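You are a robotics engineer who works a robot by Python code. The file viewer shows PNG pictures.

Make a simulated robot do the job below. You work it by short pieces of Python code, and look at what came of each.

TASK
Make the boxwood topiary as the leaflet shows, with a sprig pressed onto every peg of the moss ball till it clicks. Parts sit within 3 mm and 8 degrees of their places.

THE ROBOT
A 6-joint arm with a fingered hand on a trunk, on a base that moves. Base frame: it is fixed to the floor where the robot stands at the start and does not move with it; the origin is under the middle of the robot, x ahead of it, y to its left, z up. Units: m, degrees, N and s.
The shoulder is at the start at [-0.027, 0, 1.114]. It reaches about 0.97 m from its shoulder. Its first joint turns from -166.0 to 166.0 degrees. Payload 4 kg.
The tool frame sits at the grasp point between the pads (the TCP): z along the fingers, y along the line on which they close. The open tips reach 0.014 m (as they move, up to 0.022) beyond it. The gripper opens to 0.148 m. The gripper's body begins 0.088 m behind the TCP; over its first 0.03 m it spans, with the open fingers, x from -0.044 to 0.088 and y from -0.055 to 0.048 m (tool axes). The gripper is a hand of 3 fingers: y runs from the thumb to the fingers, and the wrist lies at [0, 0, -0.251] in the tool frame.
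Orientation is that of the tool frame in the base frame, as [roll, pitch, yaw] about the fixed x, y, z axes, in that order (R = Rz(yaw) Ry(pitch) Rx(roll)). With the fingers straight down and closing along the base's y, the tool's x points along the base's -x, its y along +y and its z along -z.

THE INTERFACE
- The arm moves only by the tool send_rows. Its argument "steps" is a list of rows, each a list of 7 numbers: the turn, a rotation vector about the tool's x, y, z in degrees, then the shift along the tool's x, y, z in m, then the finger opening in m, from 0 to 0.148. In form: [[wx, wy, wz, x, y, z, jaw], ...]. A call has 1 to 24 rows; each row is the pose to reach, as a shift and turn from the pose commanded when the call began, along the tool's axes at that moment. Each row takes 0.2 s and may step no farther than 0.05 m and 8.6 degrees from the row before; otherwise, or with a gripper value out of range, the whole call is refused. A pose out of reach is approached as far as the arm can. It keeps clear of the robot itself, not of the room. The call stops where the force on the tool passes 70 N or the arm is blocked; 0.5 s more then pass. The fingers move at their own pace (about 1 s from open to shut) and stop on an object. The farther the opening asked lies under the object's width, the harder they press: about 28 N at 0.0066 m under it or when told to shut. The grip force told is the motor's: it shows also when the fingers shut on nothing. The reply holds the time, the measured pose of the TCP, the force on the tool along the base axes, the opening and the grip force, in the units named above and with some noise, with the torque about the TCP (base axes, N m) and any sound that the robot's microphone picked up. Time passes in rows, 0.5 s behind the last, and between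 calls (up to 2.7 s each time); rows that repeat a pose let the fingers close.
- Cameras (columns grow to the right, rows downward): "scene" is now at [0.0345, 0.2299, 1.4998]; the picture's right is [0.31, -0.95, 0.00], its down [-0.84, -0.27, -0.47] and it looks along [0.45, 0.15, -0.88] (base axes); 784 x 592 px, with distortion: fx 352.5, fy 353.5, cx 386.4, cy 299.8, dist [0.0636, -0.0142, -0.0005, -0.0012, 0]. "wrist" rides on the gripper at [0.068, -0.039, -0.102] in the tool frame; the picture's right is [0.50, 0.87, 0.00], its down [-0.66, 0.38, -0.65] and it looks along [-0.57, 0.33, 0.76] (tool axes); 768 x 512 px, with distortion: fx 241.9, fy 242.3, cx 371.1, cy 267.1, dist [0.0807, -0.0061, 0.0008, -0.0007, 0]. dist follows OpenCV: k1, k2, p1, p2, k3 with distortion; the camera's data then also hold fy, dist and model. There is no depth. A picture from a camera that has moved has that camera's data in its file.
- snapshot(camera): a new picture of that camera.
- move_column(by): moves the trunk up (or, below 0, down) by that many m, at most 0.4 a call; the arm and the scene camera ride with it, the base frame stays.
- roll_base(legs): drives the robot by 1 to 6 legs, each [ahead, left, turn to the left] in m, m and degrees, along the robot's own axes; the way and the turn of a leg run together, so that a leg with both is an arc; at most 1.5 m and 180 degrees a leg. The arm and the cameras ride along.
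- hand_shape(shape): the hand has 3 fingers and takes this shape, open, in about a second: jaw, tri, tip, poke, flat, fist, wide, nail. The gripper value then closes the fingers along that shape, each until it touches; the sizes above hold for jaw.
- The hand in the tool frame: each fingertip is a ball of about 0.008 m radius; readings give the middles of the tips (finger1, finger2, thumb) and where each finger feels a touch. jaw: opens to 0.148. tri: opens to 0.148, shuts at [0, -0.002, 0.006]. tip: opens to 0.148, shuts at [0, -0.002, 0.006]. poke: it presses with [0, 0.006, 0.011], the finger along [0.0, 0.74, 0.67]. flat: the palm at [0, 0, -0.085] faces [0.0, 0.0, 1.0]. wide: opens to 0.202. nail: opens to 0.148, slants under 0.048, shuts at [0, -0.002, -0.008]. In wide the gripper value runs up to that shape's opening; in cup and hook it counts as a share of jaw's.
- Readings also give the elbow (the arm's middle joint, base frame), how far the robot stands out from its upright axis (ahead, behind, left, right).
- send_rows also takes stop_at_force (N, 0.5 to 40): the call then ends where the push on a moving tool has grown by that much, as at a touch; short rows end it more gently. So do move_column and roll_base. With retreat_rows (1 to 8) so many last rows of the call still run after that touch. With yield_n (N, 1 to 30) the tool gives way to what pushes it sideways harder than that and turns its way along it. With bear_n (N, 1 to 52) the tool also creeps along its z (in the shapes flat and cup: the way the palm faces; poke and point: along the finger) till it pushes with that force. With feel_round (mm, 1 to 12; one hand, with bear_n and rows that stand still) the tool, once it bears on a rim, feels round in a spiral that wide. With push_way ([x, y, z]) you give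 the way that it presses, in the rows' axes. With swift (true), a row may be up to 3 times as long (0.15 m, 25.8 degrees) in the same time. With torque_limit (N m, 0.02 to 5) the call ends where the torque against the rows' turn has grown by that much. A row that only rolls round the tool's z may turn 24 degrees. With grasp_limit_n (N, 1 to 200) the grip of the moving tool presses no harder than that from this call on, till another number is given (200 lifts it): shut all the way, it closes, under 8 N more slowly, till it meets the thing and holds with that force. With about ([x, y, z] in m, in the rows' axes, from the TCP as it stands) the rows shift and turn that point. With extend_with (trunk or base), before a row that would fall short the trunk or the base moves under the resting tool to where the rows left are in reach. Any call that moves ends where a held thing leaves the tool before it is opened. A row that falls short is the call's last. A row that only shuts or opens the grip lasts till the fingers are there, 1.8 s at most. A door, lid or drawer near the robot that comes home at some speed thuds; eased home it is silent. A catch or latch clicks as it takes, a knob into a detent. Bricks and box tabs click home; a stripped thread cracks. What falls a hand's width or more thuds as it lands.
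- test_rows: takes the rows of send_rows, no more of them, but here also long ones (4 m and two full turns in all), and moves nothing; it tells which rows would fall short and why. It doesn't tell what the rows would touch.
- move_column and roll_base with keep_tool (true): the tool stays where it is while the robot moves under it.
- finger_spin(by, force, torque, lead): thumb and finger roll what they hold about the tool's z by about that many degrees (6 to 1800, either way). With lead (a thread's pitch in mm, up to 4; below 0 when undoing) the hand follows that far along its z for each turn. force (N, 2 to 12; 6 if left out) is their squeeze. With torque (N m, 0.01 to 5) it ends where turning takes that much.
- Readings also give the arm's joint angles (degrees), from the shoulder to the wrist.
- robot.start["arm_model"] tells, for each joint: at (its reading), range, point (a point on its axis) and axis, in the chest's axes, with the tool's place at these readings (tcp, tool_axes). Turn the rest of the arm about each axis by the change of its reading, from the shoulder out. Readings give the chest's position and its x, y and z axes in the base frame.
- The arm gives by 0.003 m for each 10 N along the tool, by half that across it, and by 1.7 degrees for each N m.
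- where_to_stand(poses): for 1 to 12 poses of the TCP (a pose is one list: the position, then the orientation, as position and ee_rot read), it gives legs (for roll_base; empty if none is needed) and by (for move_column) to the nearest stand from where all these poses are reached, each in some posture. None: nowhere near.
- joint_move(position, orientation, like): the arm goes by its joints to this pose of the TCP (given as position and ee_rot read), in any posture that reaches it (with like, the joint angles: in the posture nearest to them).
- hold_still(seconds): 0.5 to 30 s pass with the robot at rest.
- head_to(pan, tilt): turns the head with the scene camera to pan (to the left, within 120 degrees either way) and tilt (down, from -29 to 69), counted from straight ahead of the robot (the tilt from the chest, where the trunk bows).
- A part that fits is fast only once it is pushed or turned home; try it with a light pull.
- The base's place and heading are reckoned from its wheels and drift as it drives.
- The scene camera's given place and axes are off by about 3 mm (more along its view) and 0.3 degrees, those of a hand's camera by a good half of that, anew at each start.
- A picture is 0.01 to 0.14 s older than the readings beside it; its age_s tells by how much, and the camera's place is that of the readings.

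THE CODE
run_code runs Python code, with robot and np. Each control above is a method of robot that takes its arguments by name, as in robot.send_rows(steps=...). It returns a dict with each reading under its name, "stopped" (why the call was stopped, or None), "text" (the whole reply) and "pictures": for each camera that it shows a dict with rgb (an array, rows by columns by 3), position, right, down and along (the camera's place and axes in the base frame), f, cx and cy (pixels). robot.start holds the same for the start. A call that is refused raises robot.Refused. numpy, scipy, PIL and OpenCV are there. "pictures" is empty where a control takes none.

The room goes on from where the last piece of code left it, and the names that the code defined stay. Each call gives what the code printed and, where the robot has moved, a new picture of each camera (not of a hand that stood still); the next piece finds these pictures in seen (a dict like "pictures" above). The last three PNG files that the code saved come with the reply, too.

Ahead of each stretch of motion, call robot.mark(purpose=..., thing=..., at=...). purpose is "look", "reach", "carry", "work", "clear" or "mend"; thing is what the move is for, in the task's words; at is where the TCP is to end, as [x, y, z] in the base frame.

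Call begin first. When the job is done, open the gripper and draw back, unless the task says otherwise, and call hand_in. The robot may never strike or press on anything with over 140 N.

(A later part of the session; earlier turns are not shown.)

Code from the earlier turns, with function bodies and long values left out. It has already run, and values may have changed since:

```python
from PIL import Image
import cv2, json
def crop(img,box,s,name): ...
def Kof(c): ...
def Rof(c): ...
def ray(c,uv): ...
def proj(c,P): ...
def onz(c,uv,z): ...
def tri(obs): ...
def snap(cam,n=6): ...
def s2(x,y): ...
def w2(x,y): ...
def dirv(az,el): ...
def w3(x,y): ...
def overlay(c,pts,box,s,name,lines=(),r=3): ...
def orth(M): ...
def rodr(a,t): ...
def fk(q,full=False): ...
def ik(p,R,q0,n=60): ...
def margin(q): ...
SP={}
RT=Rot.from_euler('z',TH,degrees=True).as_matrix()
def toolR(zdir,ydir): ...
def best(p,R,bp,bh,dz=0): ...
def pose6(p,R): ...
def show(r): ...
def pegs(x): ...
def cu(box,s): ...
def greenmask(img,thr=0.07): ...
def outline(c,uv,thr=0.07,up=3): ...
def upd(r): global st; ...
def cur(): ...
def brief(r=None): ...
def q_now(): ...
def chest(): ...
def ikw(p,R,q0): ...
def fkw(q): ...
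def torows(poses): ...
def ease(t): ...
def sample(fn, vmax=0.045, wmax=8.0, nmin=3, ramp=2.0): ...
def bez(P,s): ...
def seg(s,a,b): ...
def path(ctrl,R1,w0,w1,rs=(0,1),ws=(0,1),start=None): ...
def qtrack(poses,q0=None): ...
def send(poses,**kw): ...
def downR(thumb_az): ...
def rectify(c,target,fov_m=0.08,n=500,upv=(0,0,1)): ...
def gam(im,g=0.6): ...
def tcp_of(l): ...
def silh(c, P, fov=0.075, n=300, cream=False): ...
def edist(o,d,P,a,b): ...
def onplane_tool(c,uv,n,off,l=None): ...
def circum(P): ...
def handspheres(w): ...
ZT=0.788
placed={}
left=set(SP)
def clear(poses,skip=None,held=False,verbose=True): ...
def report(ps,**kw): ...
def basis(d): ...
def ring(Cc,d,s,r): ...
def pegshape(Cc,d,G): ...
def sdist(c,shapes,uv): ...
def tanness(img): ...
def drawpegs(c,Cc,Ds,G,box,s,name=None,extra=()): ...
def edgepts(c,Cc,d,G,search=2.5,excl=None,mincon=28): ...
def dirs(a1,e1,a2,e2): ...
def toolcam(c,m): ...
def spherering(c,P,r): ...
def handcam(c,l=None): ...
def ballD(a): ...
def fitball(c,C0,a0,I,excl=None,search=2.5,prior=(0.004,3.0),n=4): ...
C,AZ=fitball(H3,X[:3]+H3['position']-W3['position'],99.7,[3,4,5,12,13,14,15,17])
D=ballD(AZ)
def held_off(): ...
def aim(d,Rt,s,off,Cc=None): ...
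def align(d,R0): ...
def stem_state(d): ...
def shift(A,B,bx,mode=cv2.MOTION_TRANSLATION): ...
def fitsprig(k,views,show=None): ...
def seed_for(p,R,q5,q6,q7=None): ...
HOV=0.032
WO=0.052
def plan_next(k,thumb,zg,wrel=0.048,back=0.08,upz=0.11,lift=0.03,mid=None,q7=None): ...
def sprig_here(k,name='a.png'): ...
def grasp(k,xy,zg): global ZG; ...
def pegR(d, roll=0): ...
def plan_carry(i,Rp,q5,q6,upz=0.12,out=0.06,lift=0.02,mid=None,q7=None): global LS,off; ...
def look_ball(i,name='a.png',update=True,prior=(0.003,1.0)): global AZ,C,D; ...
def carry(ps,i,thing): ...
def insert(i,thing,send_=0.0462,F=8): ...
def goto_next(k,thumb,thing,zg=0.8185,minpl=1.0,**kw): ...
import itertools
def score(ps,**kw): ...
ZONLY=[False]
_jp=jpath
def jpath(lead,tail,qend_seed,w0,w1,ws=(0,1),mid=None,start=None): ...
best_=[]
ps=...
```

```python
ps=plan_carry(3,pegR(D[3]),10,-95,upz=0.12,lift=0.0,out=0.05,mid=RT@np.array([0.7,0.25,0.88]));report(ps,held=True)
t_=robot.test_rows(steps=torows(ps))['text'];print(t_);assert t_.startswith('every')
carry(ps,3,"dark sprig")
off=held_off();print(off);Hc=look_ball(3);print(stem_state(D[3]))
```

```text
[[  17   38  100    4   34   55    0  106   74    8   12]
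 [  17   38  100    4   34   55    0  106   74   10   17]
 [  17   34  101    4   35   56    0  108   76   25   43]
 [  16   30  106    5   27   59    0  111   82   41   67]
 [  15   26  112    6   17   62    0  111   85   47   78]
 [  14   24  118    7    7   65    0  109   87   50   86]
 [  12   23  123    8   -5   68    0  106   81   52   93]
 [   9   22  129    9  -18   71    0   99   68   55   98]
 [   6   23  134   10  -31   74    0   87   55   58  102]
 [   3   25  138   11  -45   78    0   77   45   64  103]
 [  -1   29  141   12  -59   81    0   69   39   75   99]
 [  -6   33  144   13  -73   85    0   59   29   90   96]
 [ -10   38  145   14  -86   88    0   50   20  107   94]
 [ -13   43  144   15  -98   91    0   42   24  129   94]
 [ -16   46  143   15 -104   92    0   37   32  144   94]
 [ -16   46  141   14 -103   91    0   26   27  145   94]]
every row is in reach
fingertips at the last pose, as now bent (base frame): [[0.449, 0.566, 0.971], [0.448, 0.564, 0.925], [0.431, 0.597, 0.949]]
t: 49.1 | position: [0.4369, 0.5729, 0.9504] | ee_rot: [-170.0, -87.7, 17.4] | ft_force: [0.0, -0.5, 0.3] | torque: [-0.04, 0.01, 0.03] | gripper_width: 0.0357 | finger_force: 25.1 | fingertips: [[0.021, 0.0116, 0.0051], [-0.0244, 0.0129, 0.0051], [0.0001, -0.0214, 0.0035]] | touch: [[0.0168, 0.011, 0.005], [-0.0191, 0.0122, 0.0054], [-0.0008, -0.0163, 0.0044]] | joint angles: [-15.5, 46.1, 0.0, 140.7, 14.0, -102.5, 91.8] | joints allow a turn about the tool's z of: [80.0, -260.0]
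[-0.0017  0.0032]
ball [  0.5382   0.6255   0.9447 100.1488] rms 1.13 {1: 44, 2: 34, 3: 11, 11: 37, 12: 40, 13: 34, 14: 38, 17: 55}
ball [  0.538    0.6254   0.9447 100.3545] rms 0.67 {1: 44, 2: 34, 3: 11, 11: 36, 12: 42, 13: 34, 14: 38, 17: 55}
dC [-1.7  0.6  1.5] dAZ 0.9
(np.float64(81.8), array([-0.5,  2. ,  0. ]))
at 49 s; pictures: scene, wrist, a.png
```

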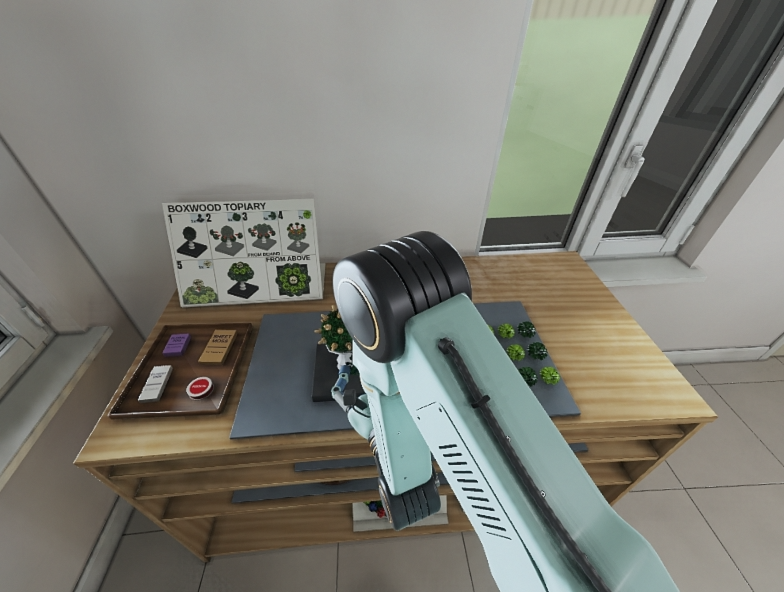

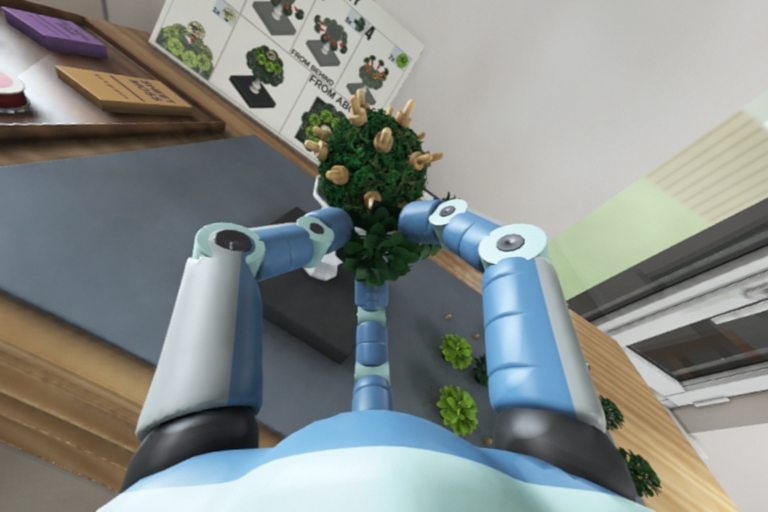

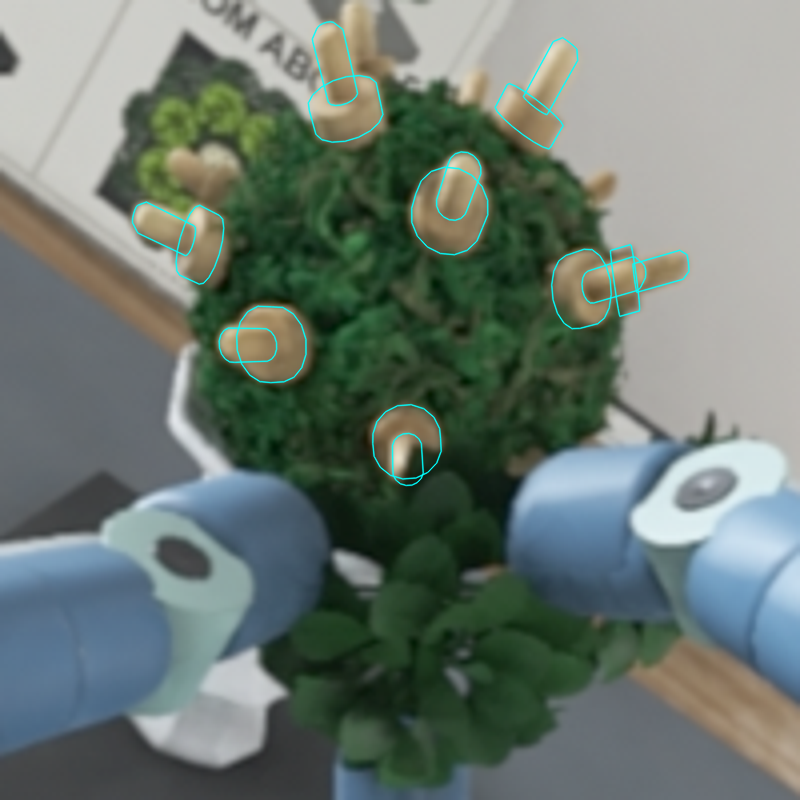

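```python
import os,glob
print(sorted(glob.glob('/workdir/runs/start0/*'))[-20:]); print(os.listdir('.')[:40])
crop(gam(Hc['rgb'],0.5),(290,170,460,310),6,'b.png')
```

```text
['/workdir/runs/start0/a.png', '/workdir/runs/start0/b.png', '/workdir/runs/start0/c.png', '/workdir/runs/start0/now.json', '/workdir/runs/start0/pics', '/workdir/runs/start0/printed.txt']
['now.json', '.link', '.new', 'a.png', '.mark', 'c.png', '.shown', 'printed.txt', 'pics', 'b.png']
at 49 s; pictures: b.png
```

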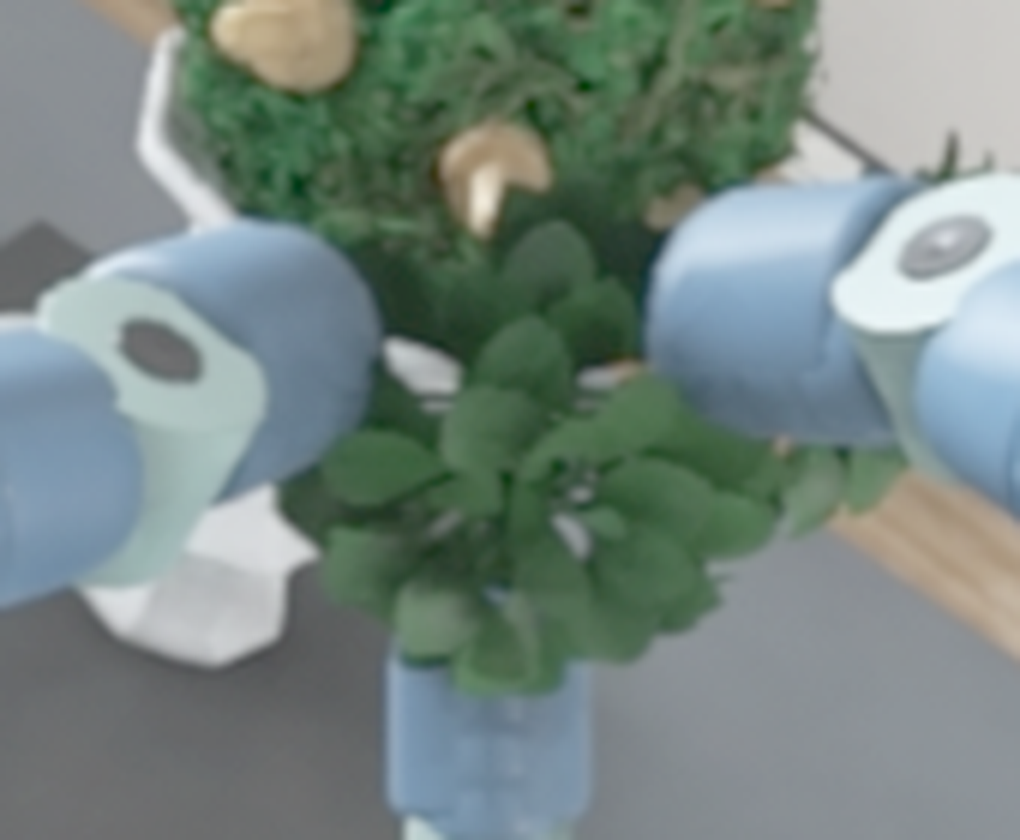

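```python
L=sorted(glob.glob('pics/*'),key=os.path.getmtime);print(len(L),L[-14:])
```

```text
306 ['pics/010_wrist.json', 'pics/139_scene.json', 'pics/061_scene.png', 'pics/001_scene.json', 'pics/134_wrist.json', 'pics/011_wrist.json', 'pics/013_wrist.json', 'pics/043_scene.png', 'pics/082_scene.json', 'pics/019_scene.png', 'pics/092_scene.json', 'pics/067_wrist.json', 'pics/035_wrist.png', 'pics/085_scene.json']
at 49 s; pictures: none, as the robot has not moved
```

```python
L=sorted(glob.glob('pics/*_wrist.json'))
info=[(f,json.load(open(f))) for f in L[-12:]]
for f,j in info: print(f,j.get('position'))
fg=[f for f,j in info if abs(j['position'][2]-0.924)<0.004][-1]
A_=np.array(Image.open(fg.replace('.json','.png')).convert('RGB'))
two=np.hstack([gam(A_,0.5)[185:300,315:440],gam(Hc['rgb'],0.5)[185:300,315:440]])
im=np.array(Image.fromarray(two).resize((1500,690),Image.BICUBIC))
for x in range(0,1500,75): im[::4,x]=(255,0,0)
for y in range(0,690,75): im[y,::4]=(255,0,0)
Image.fromarray(im).save('b.png')
```

```text
pics/131_wrist.json [0.424, 0.4838, 1.018]
pics/133_wrist.json [0.5554, 0.4327, 0.954]
pics/134_wrist.json [0.5554, 0.4327, 0.954]
pics/135_wrist.json [0.5554, 0.4327, 0.954]
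pics/142_wrist.json [0.5554, 0.4327, 0.954]
pics/145_wrist.json [0.552, 0.4293, 0.9247]
pics/147_wrist.json [0.552, 0.4293, 0.9247]
pics/150_wrist.json [0.3325, 0.5613, 1.0226]
pics/151_wrist.json [0.3325, 0.5613, 1.0226]
pics/152_wrist.json [0.3325, 0.5613, 1.0226]
pics/153_wrist.json [0.3325, 0.5613, 1.0226]
pics/154_wrist.json [0.3325, 0.5613, 1.0226]
at 49 s; pictures: b.png
```

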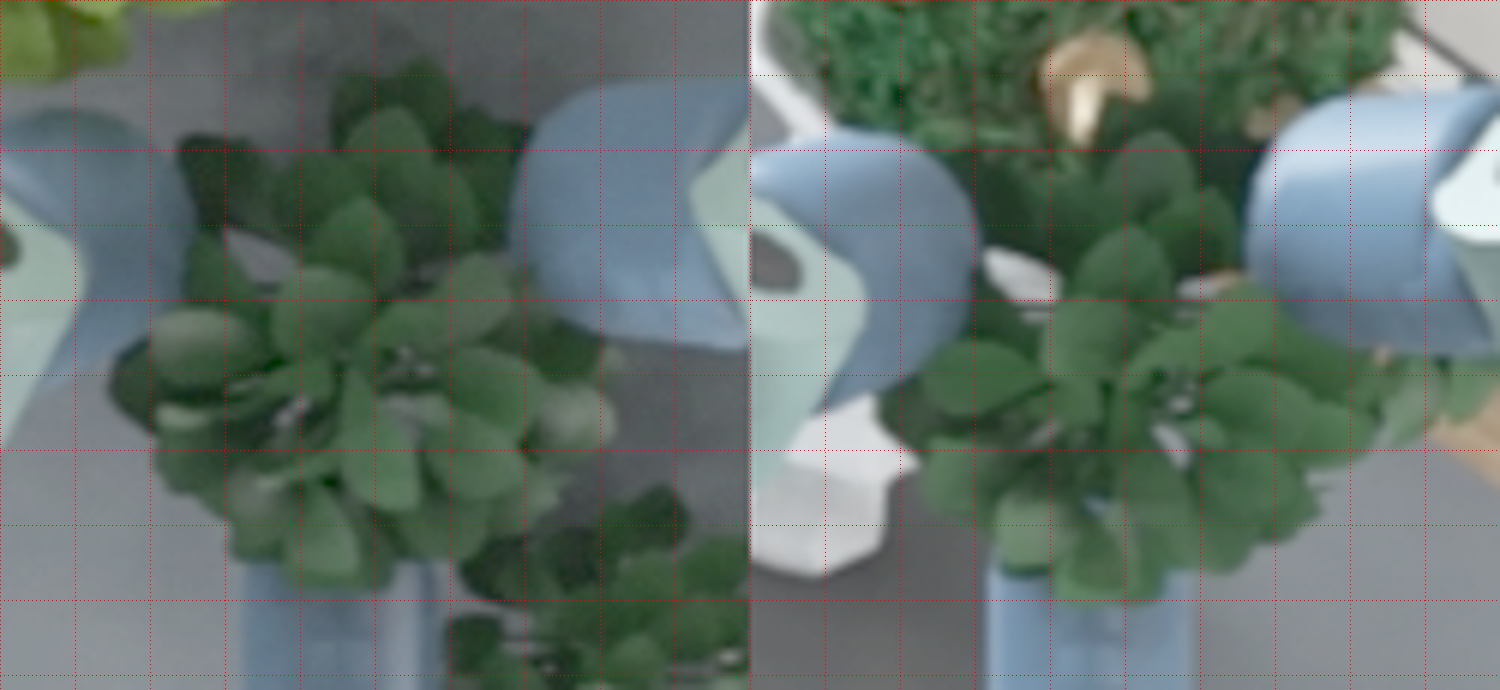

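```python
off=np.array([-0.0013,0.0022])
ok=insert(3,"dark sprig");print(ok)
```

```text
t: 52.8 | position: [0.4669, 0.5896, 0.9479] | ee_rot: [-170.6, -87.7, 18.9] | ft_force: [-4.2, -2.0, -0.7] | torque: [-0.02, 0.02, -0.08] | gripper_width: 0.035 | finger_force: 25.3 | fingertips: [[0.021, 0.0116, 0.0051], [-0.0244, 0.0129, 0.0051], [0.0001, -0.0214, 0.0035]] | touch: [[0.0165, 0.0109, 0.0051], [-0.0185, 0.012, 0.0051], [-0.0007, -0.0162, 0.004]] | joint angles: [-13.8, 45.9, 0.0, 135.4, 11.3, -97.2, 90.3] | joints allow a turn about the tool's z of: [80.0, -260.0] | heard: snap
stem (np.float64(47.3), array([-1.2,  0. ,  0. ])) tool force [-0.9 -0.2 -4.6]
True
at 53 s; pictures: scene, wrist
```

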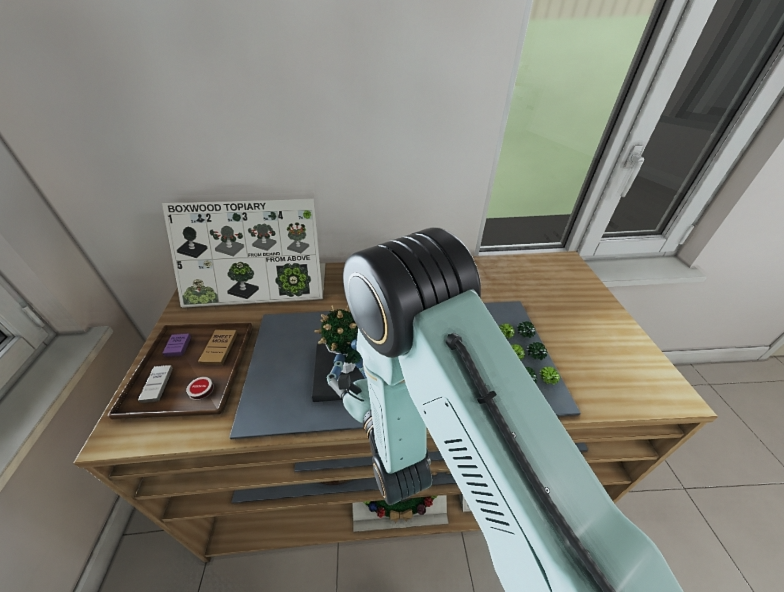

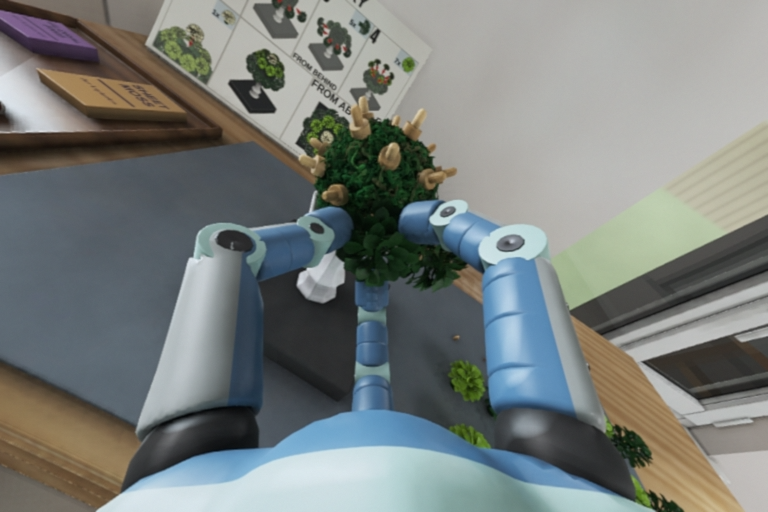

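```python
placed[3]=C+0.073*D[3]
def search(make,grid,kw,cap=25,top=3):
    out=[]
    keys=list(grid)
    for vals in itertools.product(*grid.values()):
        a=dict(zip(keys,vals))
        try: ps=make(**a)
        except AssertionError as e: continue
        s=score(ps,**kw)
        val=min(s['jm']*8,s['pl'] if kw.get('held') else s['pl']*2+4,s['sp'],s['ball'],cap)-0.7*s['n']-max(0,s['step']-15)-10*s['err']
        out.append((val,a,s,ps))
    out.sort(key=lambda t:-t[0])
    for o in out[:top]: print(round(o[0],1),o[1],{k:float(v) for k,v in o[2].items()})
    return out[0]
def M(m): return None if m is None else RT@np.array(m)
o=search(lambda mid,back,lift:plan_next((1,1),60,0.8185,back=back,lift=lift,mid=M(mid)),dict(mid=[None,(0.62,0.3,0.92),(0.7,0.25,0.9),(0.58,0.3,0.9)],back=(0.05,0.07),lift=(0,0.04)),dict(skip=(1,1)))
report(o[3],skip=(1,1));print(robot.test_rows(steps=torows(o[3]))['text'])
```

```text
4.9 {'mid': (0.58, 0.3, 0.9), 'back': 0.07, 'lift': 0} {'n': 17.0, 'jm': 2.1, 'step': 12.8, 'ball': 38.0, 'pl': 9.0, 'sp': 17.0, 'err': 0.0}
4.1 {'mid': (0.62, 0.3, 0.92), 'back': 0.07, 'lift': 0.04} {'n': 17.0, 'jm': 2.5, 'step': 12.7, 'ball': 36.0, 'pl': 6.0, 'sp': 17.0, 'err': 0.0}
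2.1 {'mid': None, 'back': 0.07, 'lift': 0.04} {'n': 17.0, 'jm': 2.7, 'step': 12.5, 'ball': 34.0, 'pl': 5.0, 'sp': 17.0, 'err': 0.0}
[[-13  46 135  11 -97  90   0  12   3 139  93]
 [-14  46 137  11 -99  91   0  24   6 140  93]
 [-13  43 142  12 -96  92   0  38   9 134  94]
 [-11  38 144  12 -87  95   0  42   9 124  94]
 [ -8  33 145  11 -76  97   0  45  17 115  96]
 [ -5  28 144  11 -64  99   0  50  22 104  99]
 [ -2  24 142  10 -52 101   0  57  26  91 102]
 [  1  22 138   9 -39 103   0  62  30  79 107]
 [  4  20 134   9 -27 105   0  64  34  70 107]
 [  7  20 128   8 -14 106   0  70  42  65 107]
 [ 10  21 121   7  -1 108   0  79  52  63 107]
 [ 12  24 114   6  11 110   0  91  59  64 107]
 [ 14  27 105   5  24 112   0 105  71  67 105]
 [ 15  32  95   4  36 114   0 120  86  65 101]
 [ 17  40  84   3  47 116   0 137 105  47  85]
 [ 17  44  81   3  48 116   0 145 116  26  61]
 [ 17  45  80   3  47 116   0 148 119  17  48]]
every row is in reach
fingertips at the last pose, as now bent (base frame): [[0.62, 0.351, 0.845], [0.577, 0.365, 0.845], [0.611, 0.389, 0.846]]
at 53 s; pictures: scene, wrist
```

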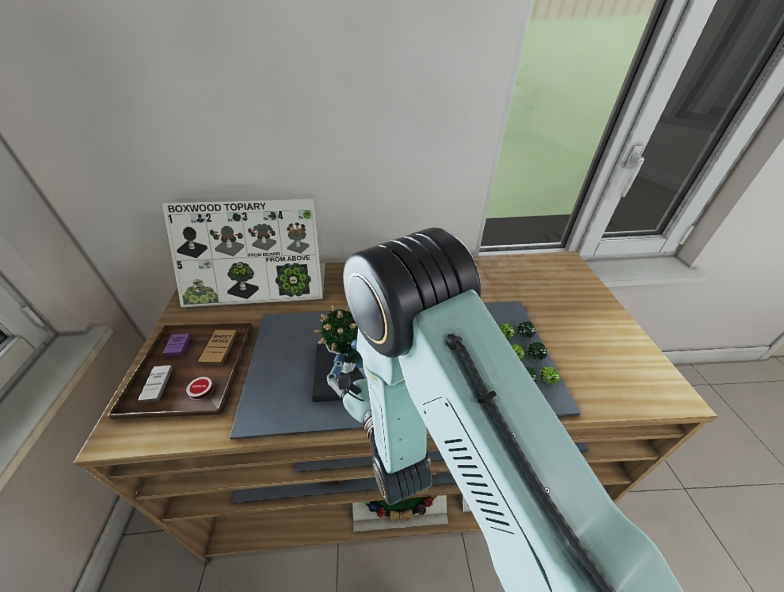

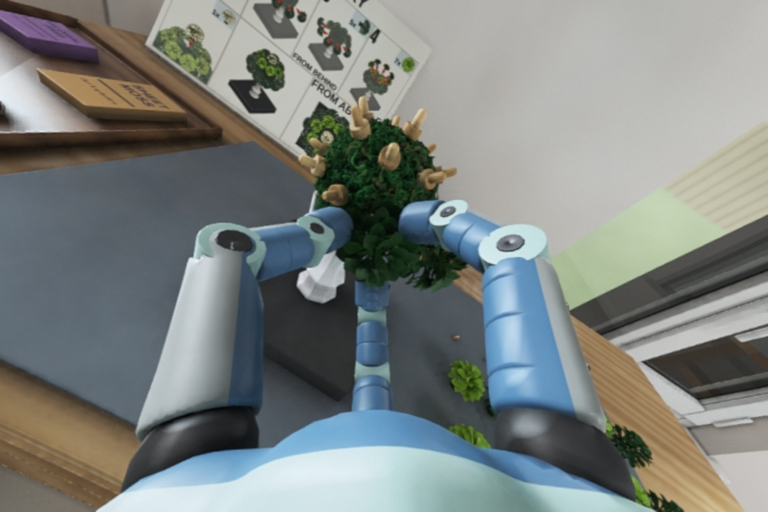

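```python
def cyl_d(P,c0,d,s0,s1,r):
    v=P-c0;s=v@d;rad=np.linalg.norm(v-np.outer(s,d),axis=1);a=np.maximum(s0-s,s-s1);b=rad-r
    return np.minimum(np.maximum(a,b),0)+np.hypot(np.maximum(a,0),np.maximum(b,0))
def clear(poses,skip=None,held=False):
    out=[];Z=np.array([0,0,1.])
    for p,R,w in poses:
        H=handspheres(max(w,0.035) if held else w)
        if held: H=np.r_[H,[[0,0,0.006,0.021],[0,0,0.021,0.008]]]
        P=H[:,:3]@R.T+p;r=H[:,3]
        d_ball=(np.linalg.norm(P-C,axis=1)-r-0.06).min()
        d_pl=min([(cyl_d(P,C,D[j],0.062,0.085,0.020)-r).min() for j in placed]+[1])
        d_sp=min([(cyl_d(P,np.r_[SP[k][:2],0],Z,0.80,0.824,0.020)-r).min() for k in left if k!=skip]+[1])
        out.append([d_ball,d_pl,d_sp,(P[:,2]-r-ZT).min()])
    return np.array(out)*1000
o=search(lambda mid,back,lift:plan_next((1,1),60,0.8185,back=back,lift=lift,mid=M(mid)),dict(mid=[(0.62,0.3,0.92),(0.58,0.3,0.9),(0.58,0.35,0.86)],back=(0.07,0.085),lift=(-0.01,0.0,0.02)),dict(skip=(1,1)))
report(o[3],skip=(1,1))
def run_next(ps,k,thing,minpl=1.0):
    cl=clear(ps,skip=k);Q=qtrack(ps)
    assert cl[:,2].min()>12 and cl[3:,1].min()>minpl and cl[2:,0].min()>5 and len(ps)<=24
    assert min(margin(q[:6]).min() for q in Q)>1.0 and np.abs(np.diff(Q[:,:6],axis=0)).max()<25
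    robot.mark(purpose="reach",thing=thing,at=[float(v) for v in ps[-1][0]-[0,0,HOV]])
    send(ps);brief()
    return sprig_here(k)
new,Hc=run_next(o[3],(1,1),"next dark sprig",3)
```

```text
3.1 {'mid': (0.62, 0.3, 0.92), 'back': 0.07, 'lift': -0.01} {'n': 17.0, 'jm': 3.3, 'step': 12.9, 'ball': 36.0, 'pl': 12.0, 'sp': 15.0, 'err': 0.0}
3.1 {'mid': (0.62, 0.3, 0.92), 'back': 0.07, 'lift': 0.0} {'n': 17.0, 'jm': 3.2, 'step': 12.9, 'ball': 36.0, 'pl': 12.0, 'sp': 15.0, 'err': 0.0}
3.1 {'mid': (0.62, 0.3, 0.92), 'back': 0.07, 'lift': 0.02} {'n': 17.0, 'jm': 2.8, 'step': 12.8, 'ball': 36.0, 'pl': 12.0, 'sp': 15.0, 'err': 0.0}
[[-13  46 135  11 -97  90   0  12   3 136  93]
 [-14  46 137  11 -99  91   0  24   3 136  93]
 [-13  43 141  12 -96  93   0  36   9 129  92]
 [-11  38 143  12 -87  95   0  37  12 117  94]
 [ -8  33 144  11 -76  97   0  39  12 106  96]
 [ -5  28 143  11 -64  99   0  44  17  97 100]
 [ -1  25 140  10 -51 101   0  51  25  87 104]
 [  2  22 136   9 -38 103   0  55  28  80 109]
 [  5  21 132   8 -25 105   0  60  32  75 111]
 [  8  21 126   8 -12 107   0  68  42  75 111]
 [ 10  22 119   7   0 108   0  79  52  75 111]
 [ 12  24 111   6  13 111   0  93  66  74 110]
 [ 14  28 103   5  25 112   0 107  81  74 108]
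 [ 16  33  94   4  36 114   0 122  95  73 103]
 [ 17  40  83   3  47 116   0 138 110  51  85]
 [ 17  44  81   3  48 116   0 145 119  27  61]
 [ 17  45  80   3  47 116   0 148 122  15  48]]
t: 57.7 | position: [0.6041, 0.3687, 0.8494] | ee_rot: [180.0, 0.0, -19.2] | ft_force: [-0.7, 0.1, 0.2] | torque: [-0.01, 0.03, 0.02] | gripper_width: 0.0508 | finger_force: 0.0 | fingertips: [[0.0291, 0.0175, 0.0058], [-0.0297, 0.0168, 0.0062], [0.0001, -0.034, 0.0058]] | joint angles: [16.6, 45.0, 0.0, 80.3, 3.1, 46.9, 116.4] | joints allow a turn about the tool's z of: [50.0, -290.0]
(1, 1) moved [ 0.7 -0.1] [90]
at 58 s; pictures: scene, wrist, a.png
```

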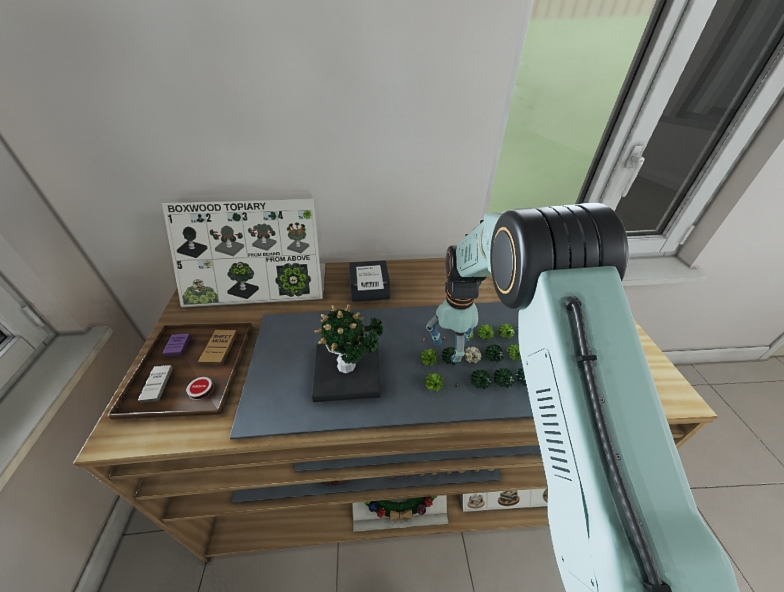

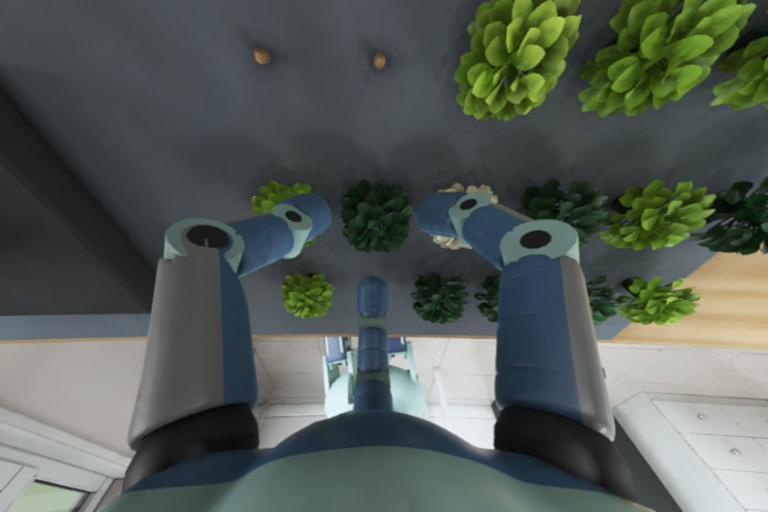

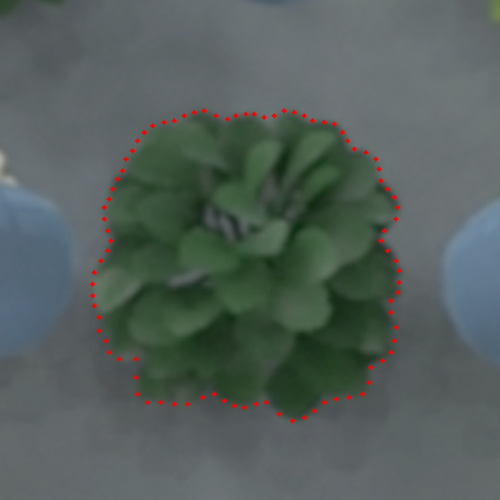

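```python
GOFF=np.array([-0.0007,0.0015,0])
grasp((1,1),new,0.8185);Wg=snap('wrist',3)
o=search(lambda mid,out,lift:plan_carry(2,pegR(D[2]),70,-87,upz=0.13,out=out,lift=lift,mid=M(mid)),dict(mid=[None,(0.5,0.4,0.95),(0.45,0.45,0.95),(0.55,0.45,1.1),(0.5,0.5,1.05),(0.45,0.35,0.9)],out=(0.05,0.08,0.11),lift=(0.0,0.06)),dict(held=True))
report(o[3],held=True)
```

```text
t: 60.0 | position: [0.6047, 0.3685, 0.8184] | ee_rot: [-179.9, -0.1, -19.2] | ft_force: [0.5, 0.0, 0.5] | torque: [0.0, 0.02, 0.01] | gripper_width: 0.0347 | finger_force: 6.6 | fingertips: [[0.0228, 0.0133, 0.006], [-0.0229, 0.0134, 0.0046], [-0.0005, -0.0235, 0.0056]] | touch: [[0.0172, 0.0104, 0.0051], [-0.018, 0.0123, 0.0058], [0.0003, -0.0184, 0.0055]] | joint angles: [16.5, 48.1, 0.0, 80.0, 3.3, 44.0, 116.2] | joints allow a turn about the tool's z of: [50.0, -290.0]
off [-0.0004  0.0019] (array([-0.0001,  0.002 ]), np.float64(0.025510562954871835)) (array([-0.0009,  0.0017]), np.float64(0.020112864960481654))
12.4 {'mid': (0.45, 0.45, 0.95), 'out': 0.08, 'lift': 0.06} {'n': 18.0, 'jm': 8.7, 'step': 13.1, 'ball': 36.0, 'pl': 27.0, 'sp': 35.0, 'err': 0.0}
12.4 {'mid': (0.45, 0.45, 0.95), 'out': 0.11, 'lift': 0.06} {'n': 18.0, 'jm': 8.0, 'step': 13.3, 'ball': 36.0, 'pl': 29.0, 'sp': 36.0, 'err': 0.0}
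12.4 {'mid': (0.55, 0.45, 1.1), 'out': 0.11, 'lift': 0.06} {'n': 18.0, 'jm': 10.5, 'step': 13.8, 'ball': 36.0, 'pl': 26.0, 'sp': 41.0, 'err': 0.0}
[[ 17  48  80   3  45 116   0 157 130   4   9]
 [ 17  47  80   3  45 116   0 155 129   7  14]
 [ 17  44  82   4  46 116   0 143 117  19  39]
 [ 16  37  90   8  41 114   0 119  92  35  69]
 [ 14  30 101  14  33 111   0  94  69  56  89]
 [ 12  24 111  20  22 108   0  73  45  70 106]
 [  7  18 121  27  10 104   0  58  32  89 119]
 [  0  14 129  34  -3 100   0  53  27 113 131]
 [ -7  13 134  41 -16  97   0  53  27 139 137]
 [-16  14 137  47 -28  93   0  53  27 164 141]
 [-23  16 138  53 -40  90   0  55  30 186 140]
 [-30  20 137  59 -50  87   0  56  30 206 137]
 [-35  25 135  63 -60  85   0  57  30 222 133]
 [-39  31 132  67 -69  83   0  58  34 233 128]
 [-42  37 127  71 -78  81   0  56  38 240 122]
 [-43  44 120  74 -85  79   0  50  38 242 112]
 [-42  49 114  74 -90  78   0  36  31 235 100]
 [-40  50 113  73 -90  78   0  24  24 226  95]]
at 60 s; pictures: scene, wrist
```

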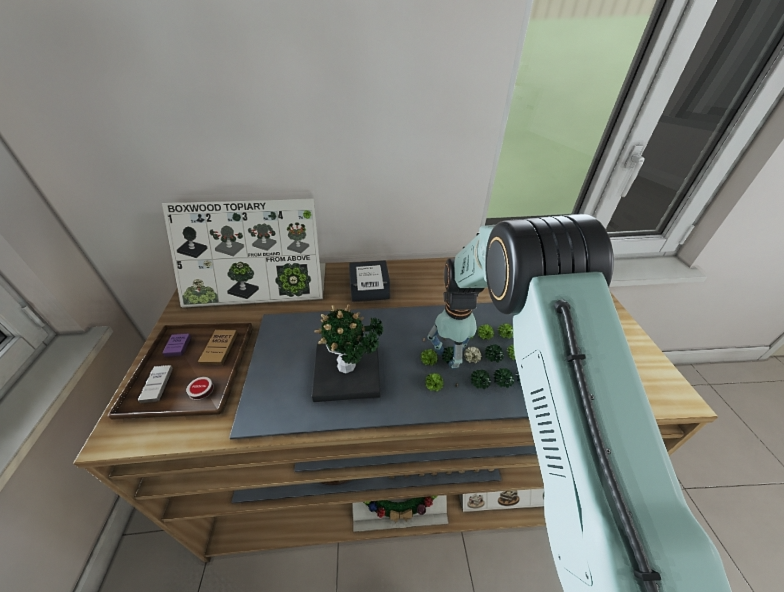

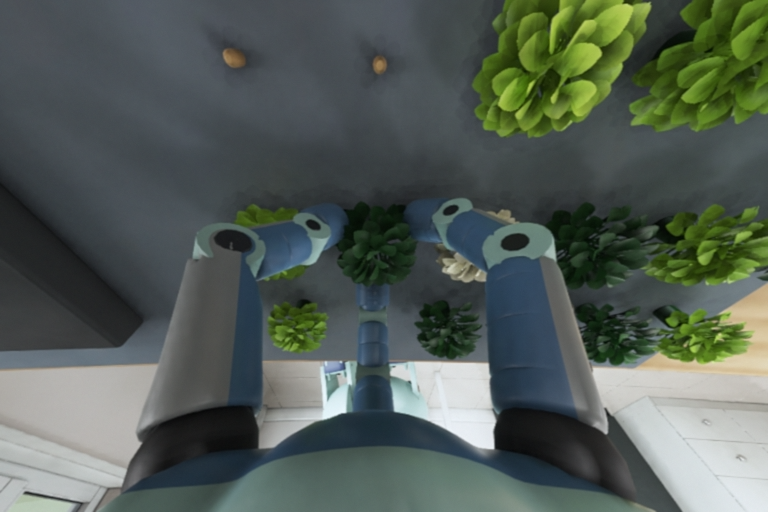

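```python
GRIP=18
def carry(ps,i,thing,minball=5):
    global off
    cl=clear(ps,held=True);assert cl[:,0].min()>minball and cl[2:,2].min()>6 and cl[:,1].min()>3,cl
    t_=robot.test_rows(steps=torows(ps))['text'];assert t_.startswith('every'),t_
    robot.mark(purpose="carry",thing=thing,at=[float(v) for v in aim(D[i],ps[-1][1],0.05,off)])
    o0=held_off()
    send(ps,grasp_limit_n=GRIP);brief()
    o1=held_off();off=0.6*o1+0.4*o0;print('off',o0,o1)
carry(o[3],2,"dark sprig");Hc=look_ball(2);print(stem_state(D[2]))
```

```text
t: 64.4 | position: [0.4274, 0.6435, 0.9508] | ee_rot: [-178.9, -87.4, -8.9] | ft_force: [0.4, -0.1, 0.1] | torque: [0.02, 0.0, 0.02] | gripper_width: 0.0348 | finger_force: 17.4 | fingertips: [[0.0221, 0.0129, 0.0056], [-0.0229, 0.0134, 0.0046], [-0.0007, -0.0212, 0.0058]] | touch: [[0.0169, 0.0107, 0.005], [-0.0192, 0.0117, 0.0047], [-0.0013, -0.0154, 0.0056]] | joint angles: [-40.3, 49.7, 0.0, 112.8, 73.2, -89.3, 77.7] | joints allow a turn about the tool's z of: [90.0, -250.0]
off [-0.0004  0.0019] [-0.0008  0.0036]
ball [ 0.54    0.6265  0.9437 99.4935] rms 0.72 {0: 44, 1: 36, 2: 8, 10: 54, 11: 44, 12: 40, 13: 47, 17: 54}
ball [ 0.54    0.6266  0.9437 99.8182] rms 0.4 {0: 43, 1: 36, 2: 8, 10: 54, 11: 44, 12: 41, 13: 46, 17: 53}
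dC [ 2.   1.2 -1. ] dAZ -0.54
(np.float64(84.5), array([ 1.9,  2.1, -0. ]))
at 64 s; pictures: scene, wrist, a.png
```

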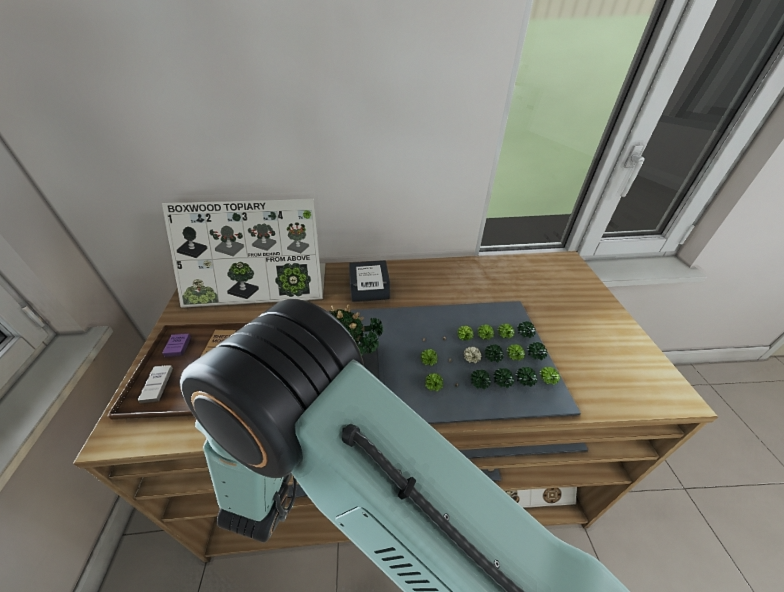

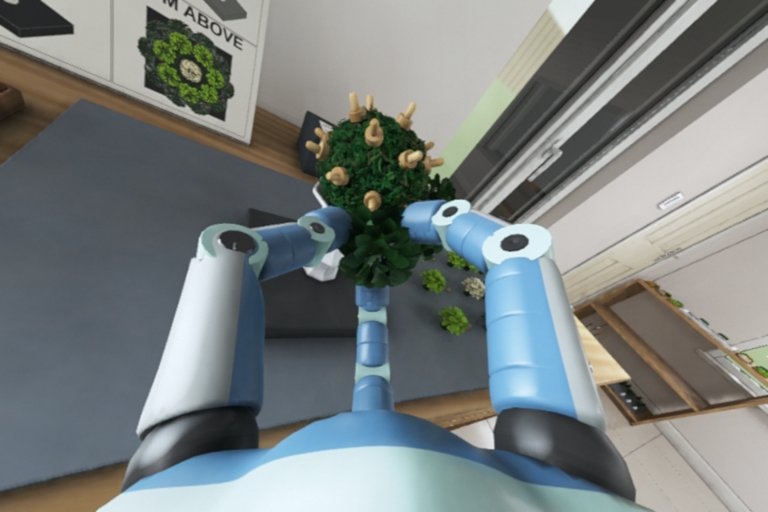

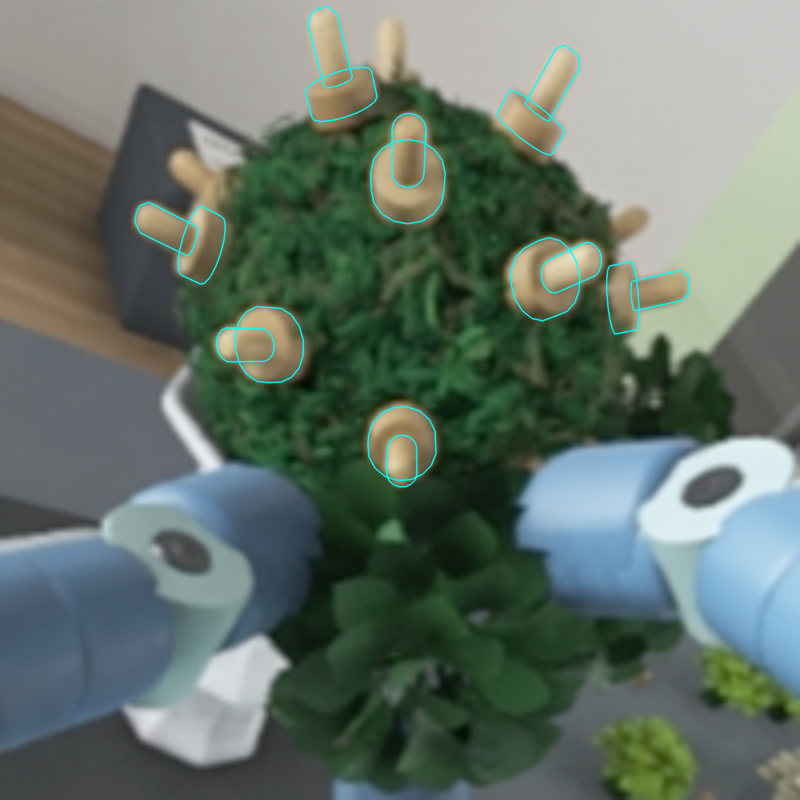

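```python
ok=insert(2,"dark sprig");print(ok)
if ok:
    placed[2]=C+0.073*D[2]
    o=search(lambda mid,back,lift:plan_next((2,2),45,0.8185,back=back,lift=lift,mid=M(mid)),dict(mid=[None,(0.45,0.45,0.95),(0.55,0.45,1.05),(0.5,0.4,0.95)],back=(0.08,0.11),lift=(0.0,0.05)),dict(skip=(2,2)))
    report(o[3],skip=(2,2))
```

```text
t: 68.2 | position: [0.4635, 0.6395, 0.946] | ee_rot: [-175.5, -88.0, -12.7] | ft_force: [-5.0, -0.2, 0.9] | torque: [0.02, -0.02, -0.04] | gripper_width: 0.0348 | finger_force: 17.9 | fingertips: [[0.0203, 0.0131, 0.0064], [-0.0227, 0.0139, 0.005], [-0.0007, -0.0212, 0.0058]] | touch: [[0.0168, 0.012, 0.0052], [-0.0189, 0.0126, 0.0054], [-0.0013, -0.0162, 0.0048]] | joint angles: [-36.1, 50.9, 0.0, 109.5, 69.6, -88.0, 76.3] | joints allow a turn about the tool's z of: [90.0, -240.0] | heard: snap
stem (np.float64(48.1), array([-1.2,  1.1, -0. ])) tool force [ 0.7  0.9 -4.9]
True
2.1 {'mid': None, 'back': 0.11, 'lift': 0.0} {'n': 17.0, 'jm': 10.1, 'step': 12.3, 'ball': 34.0, 'pl': 7.0, 'sp': 14.0, 'err': 0.0}
2.1 {'mid': None, 'back': 0.11, 'lift': 0.05} {'n': 17.0, 'jm': 9.3, 'step': 11.9, 'ball': 35.0, 'pl': 10.0, 'sp': 14.0, 'err': 0.0}
2.1 {'mid': (0.5, 0.4, 0.95), 'back': 0.08, 'lift': 0.0} {'n': 17.0, 'jm': 9.1, 'step': 12.7, 'ball': 38.0, 'pl': 14.0, 'sp': 14.0, 'err': 0.0}
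[[-36  51 109  69 -88  76   0  10   3 205  91]
 [-37  50 111  71 -88  77   0  22   3 212  91]
 [-38  47 116  71 -84  79   0  35   7 214  95]
 [-37  40 123  68 -77  82   0  36  11 205 100]
 [-34  35 129  65 -69  85   0  35   8 191 105]
 [-30  29 133  61 -60  88   0  34   7 176 110]
 [-25  24 135  56 -51  91   0  37  12 161 114]
 [-19  20 137  51 -41  95   0  44  16 144 119]
 [-11  17 137  46 -31  98   0  55  28 127 120]
 [ -4  15 135  40 -20 102   0  68  41 110 119]
 [  4  15 132  34  -8 106   0  85  58  95 117]
 [ 11  16 126  27   5 110   0 109  82  85 114]
 [ 17  20 119  20  17 114   0 136 109  80 109]
 [ 20  25 111  13  28 118   0 165 138  79 100]
 [ 23  32 102   7  37 122   0 193 167  50  83]
 [ 23  36  98   5  38 123   0 206 179  26  61]
 [ 23  37  98   5  37 123   0 209 182  14  48]]
at 68 s; pictures: scene, wrist
```

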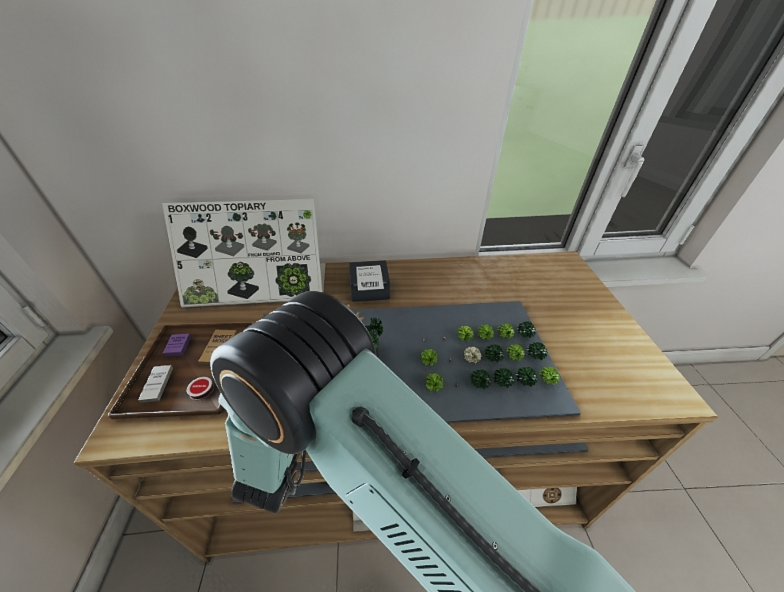

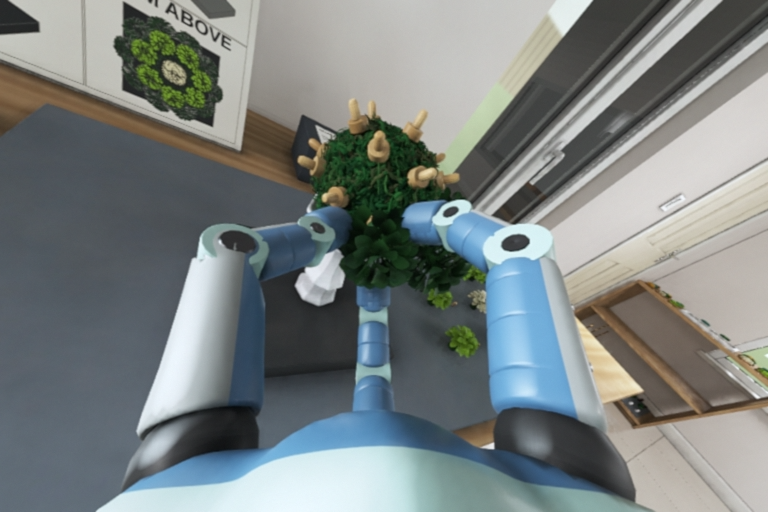

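```python
def gclear(k,thumb,zg=0.8185):
    Rg=downR(thumb);return clear([(np.r_[SP[k][:2],zg]-Rg@GOFF,Rg,WO)],skip=k)[0,2].round(1)
print({t:float(gclear((2,2),t)) for t in range(30,130,10)})
ps=plan_next((2,2),70,0.8185,back=0.09,lift=0.01,mid=M((0.5,0.4,0.95)));print(score(ps,skip=(2,2)))
new,Hc=run_next(ps,(2,2),"next dark sprig",4)
```

```text
{30: -10.0, 40: -10.0, 50: -5.1, 60: 1.7, 70: 8.9, 80: 15.9, 90: 10.4, 100: 4.8, 110: 1.7, 120: 0.6}
{'n': 17, 'jm': np.float64(8.7), 'step': np.float64(13.1), 'ball': 39, 'pl': 19, 'sp': 20, 'err': np.float64(0.0)}
t: 73.5 | position: [0.5408, 0.3, 0.853] | ee_rot: [179.9, -0.1, -9.3] | ft_force: [0.0, 0.7, 0.2] | torque: [-0.01, 0.02, -0.01] | gripper_width: 0.051 | finger_force: 0.1 | fingertips: [[0.0283, 0.0172, 0.0057], [-0.0302, 0.0167, 0.006], [-0.0006, -0.0341, 0.0054]] | joint angles: [23.0, 36.9, 0.0, 98.2, 5.2, 37.4, 98.2] | joints allow a turn about the tool's z of: [70.0, -270.0]
(2, 2) moved [0.1 0.3] [90]
at 74 s; pictures: scene, wrist, a.png
```

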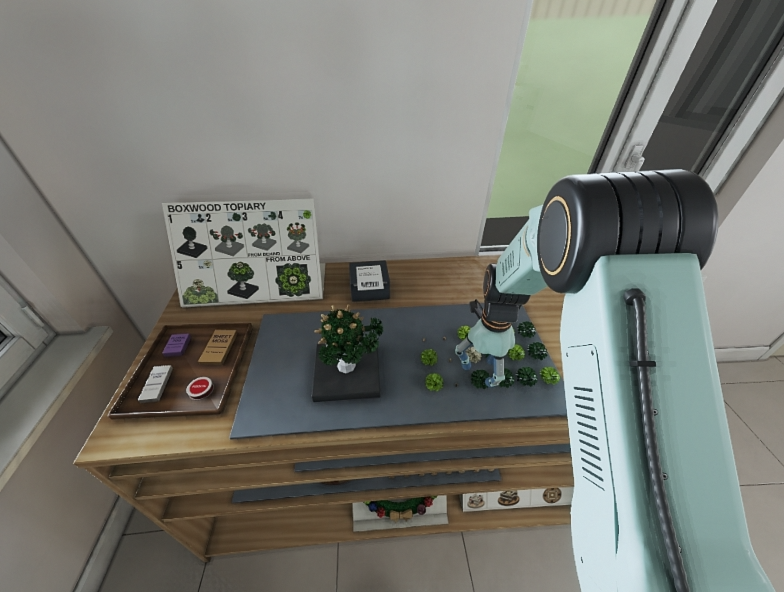

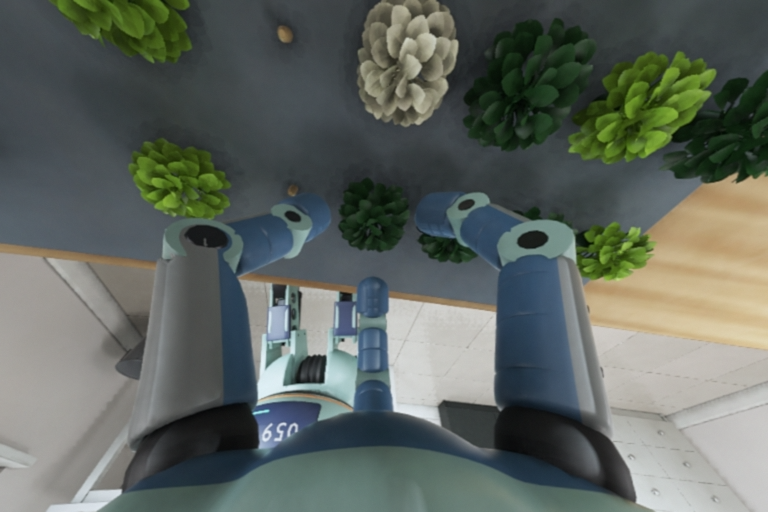

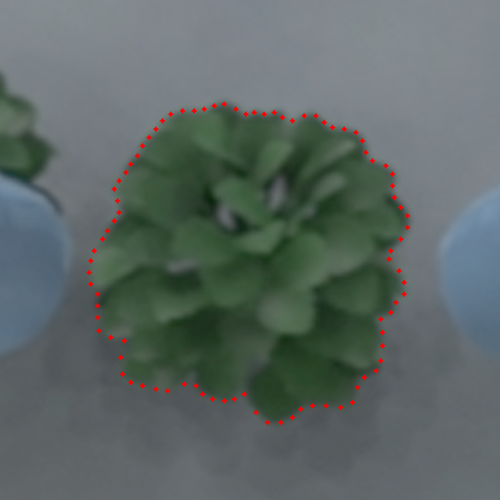

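```python
grasp((2,2),new,0.8185)
o=search(lambda mid,out,lift:plan_carry(1,pegR(D[1]),100,-103,upz=0.13,out=out,lift=lift,mid=M(mid)),dict(mid=[(0.45,0.45,0.95),(0.55,0.5,1.15),(0.4,0.55,1.0),(0.5,0.55,1.1),(0.35,0.5,0.95),(0.45,0.6,1.05)],out=(0.04,0.07,0.10),lift=(0.0,0.06,0.1)),dict(held=True))
report(o[3],held=True)
```

```text
t: 75.8 | position: [0.5389, 0.2993, 0.8184] | ee_rot: [180.0, -0.1, -9.3] | ft_force: [0.0, 0.0, 0.5] | torque: [0.0, 0.02, -0.02] | gripper_width: 0.0356 | finger_force: 6.2 | fingertips: [[0.0216, 0.0121, 0.0058], [-0.0232, 0.0135, 0.0063], [-0.0002, -0.0244, 0.0062]] | touch: [[0.0152, 0.0085, 0.0071], [-0.0186, 0.0109, 0.006], [0.0002, -0.0192, 0.0063]] | joint angles: [22.8, 40.5, 0.0, 98.3, 5.6, 33.6, 97.8] | joints allow a turn about the tool's z of: [70.0, -270.0]
off [-0.0017  0.0006] (array([-0.0012,  0.0009]), np.float64(0.02535843834453275)) (array([-0.0024,  0.0001]), np.float64(0.019480770481979975))
10.3 {'mid': (0.55, 0.5, 1.15), 'out': 0.04, 'lift': 0.1} {'n': 21.0, 'jm': 8.5, 'step': 13.5, 'ball': 33.0, 'pl': 25.0, 'sp': 66.0, 'err': 0.0}
9.6 {'mid': (0.55, 0.5, 1.15), 'out': 0.07, 'lift': 0.1} {'n': 22.0, 'jm': 8.2, 'step': 12.5, 'ball': 34.0, 'pl': 30.0, 'sp': 64.0, 'err': 0.0}
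9.6 {'mid': (0.55, 0.5, 1.15), 'out': 0.1, 'lift': 0.06} {'n': 22.0, 'jm': 8.1, 'step': 12.2, 'ball': 32.0, 'pl': 26.0, 'sp': 65.0, 'err': 0.0}
[[  23   40   98    6   34   98    0  204  178   11    9]
 [  23   39   99    6   35   98    0  203  176   14   15]
 [  23   35  100    6   36   97    0  191  164   31   41]
 [  21   29  105    9   33   95    0  170  142   66   75]
 [  19   23  111   14   27   92    0  147  120   78  106]
 [  16   17  118   19   19   89    0  127  101   97  132]
 [  12   13  124   25   10   85    0  109   84  120  156]
 [   6    9  128   32    0   81    0   95   70  141  175]
 [  -1    7  132   39  -12   76    0   77   53  162  190]
 [ -10    8  134   47  -24   70    0   59   41  186  199]
 [ -19   11  133   55  -37   65    0   45   41  207  202]
 [ -26   16  130   63  -49   61    0   37   38  224  201]
 [ -32   23  125   69  -60   57    0   34   36  240  198]
 [ -37   30  118   76  -70   53    0   34   35  254  192]
 [ -40   37  109   81  -78   50    0   36   28  266  184]
 [ -41   44   99   86  -86   47    0   39   25  278  172]
 [ -42   52   87   91  -93   45    0   40   26  288  158]
 [ -42   59   75   95  -99   43    0   40   28  296  141]
 [ -41   67   61   98 -104   42    0   38   32  297  121]
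 [ -40   71   52  100 -107   41    0   33   29  292  104]
 [ -39   73   50  100 -106   42    0   24   24  283   94]]
at 76 s; pictures: scene, wrist
```

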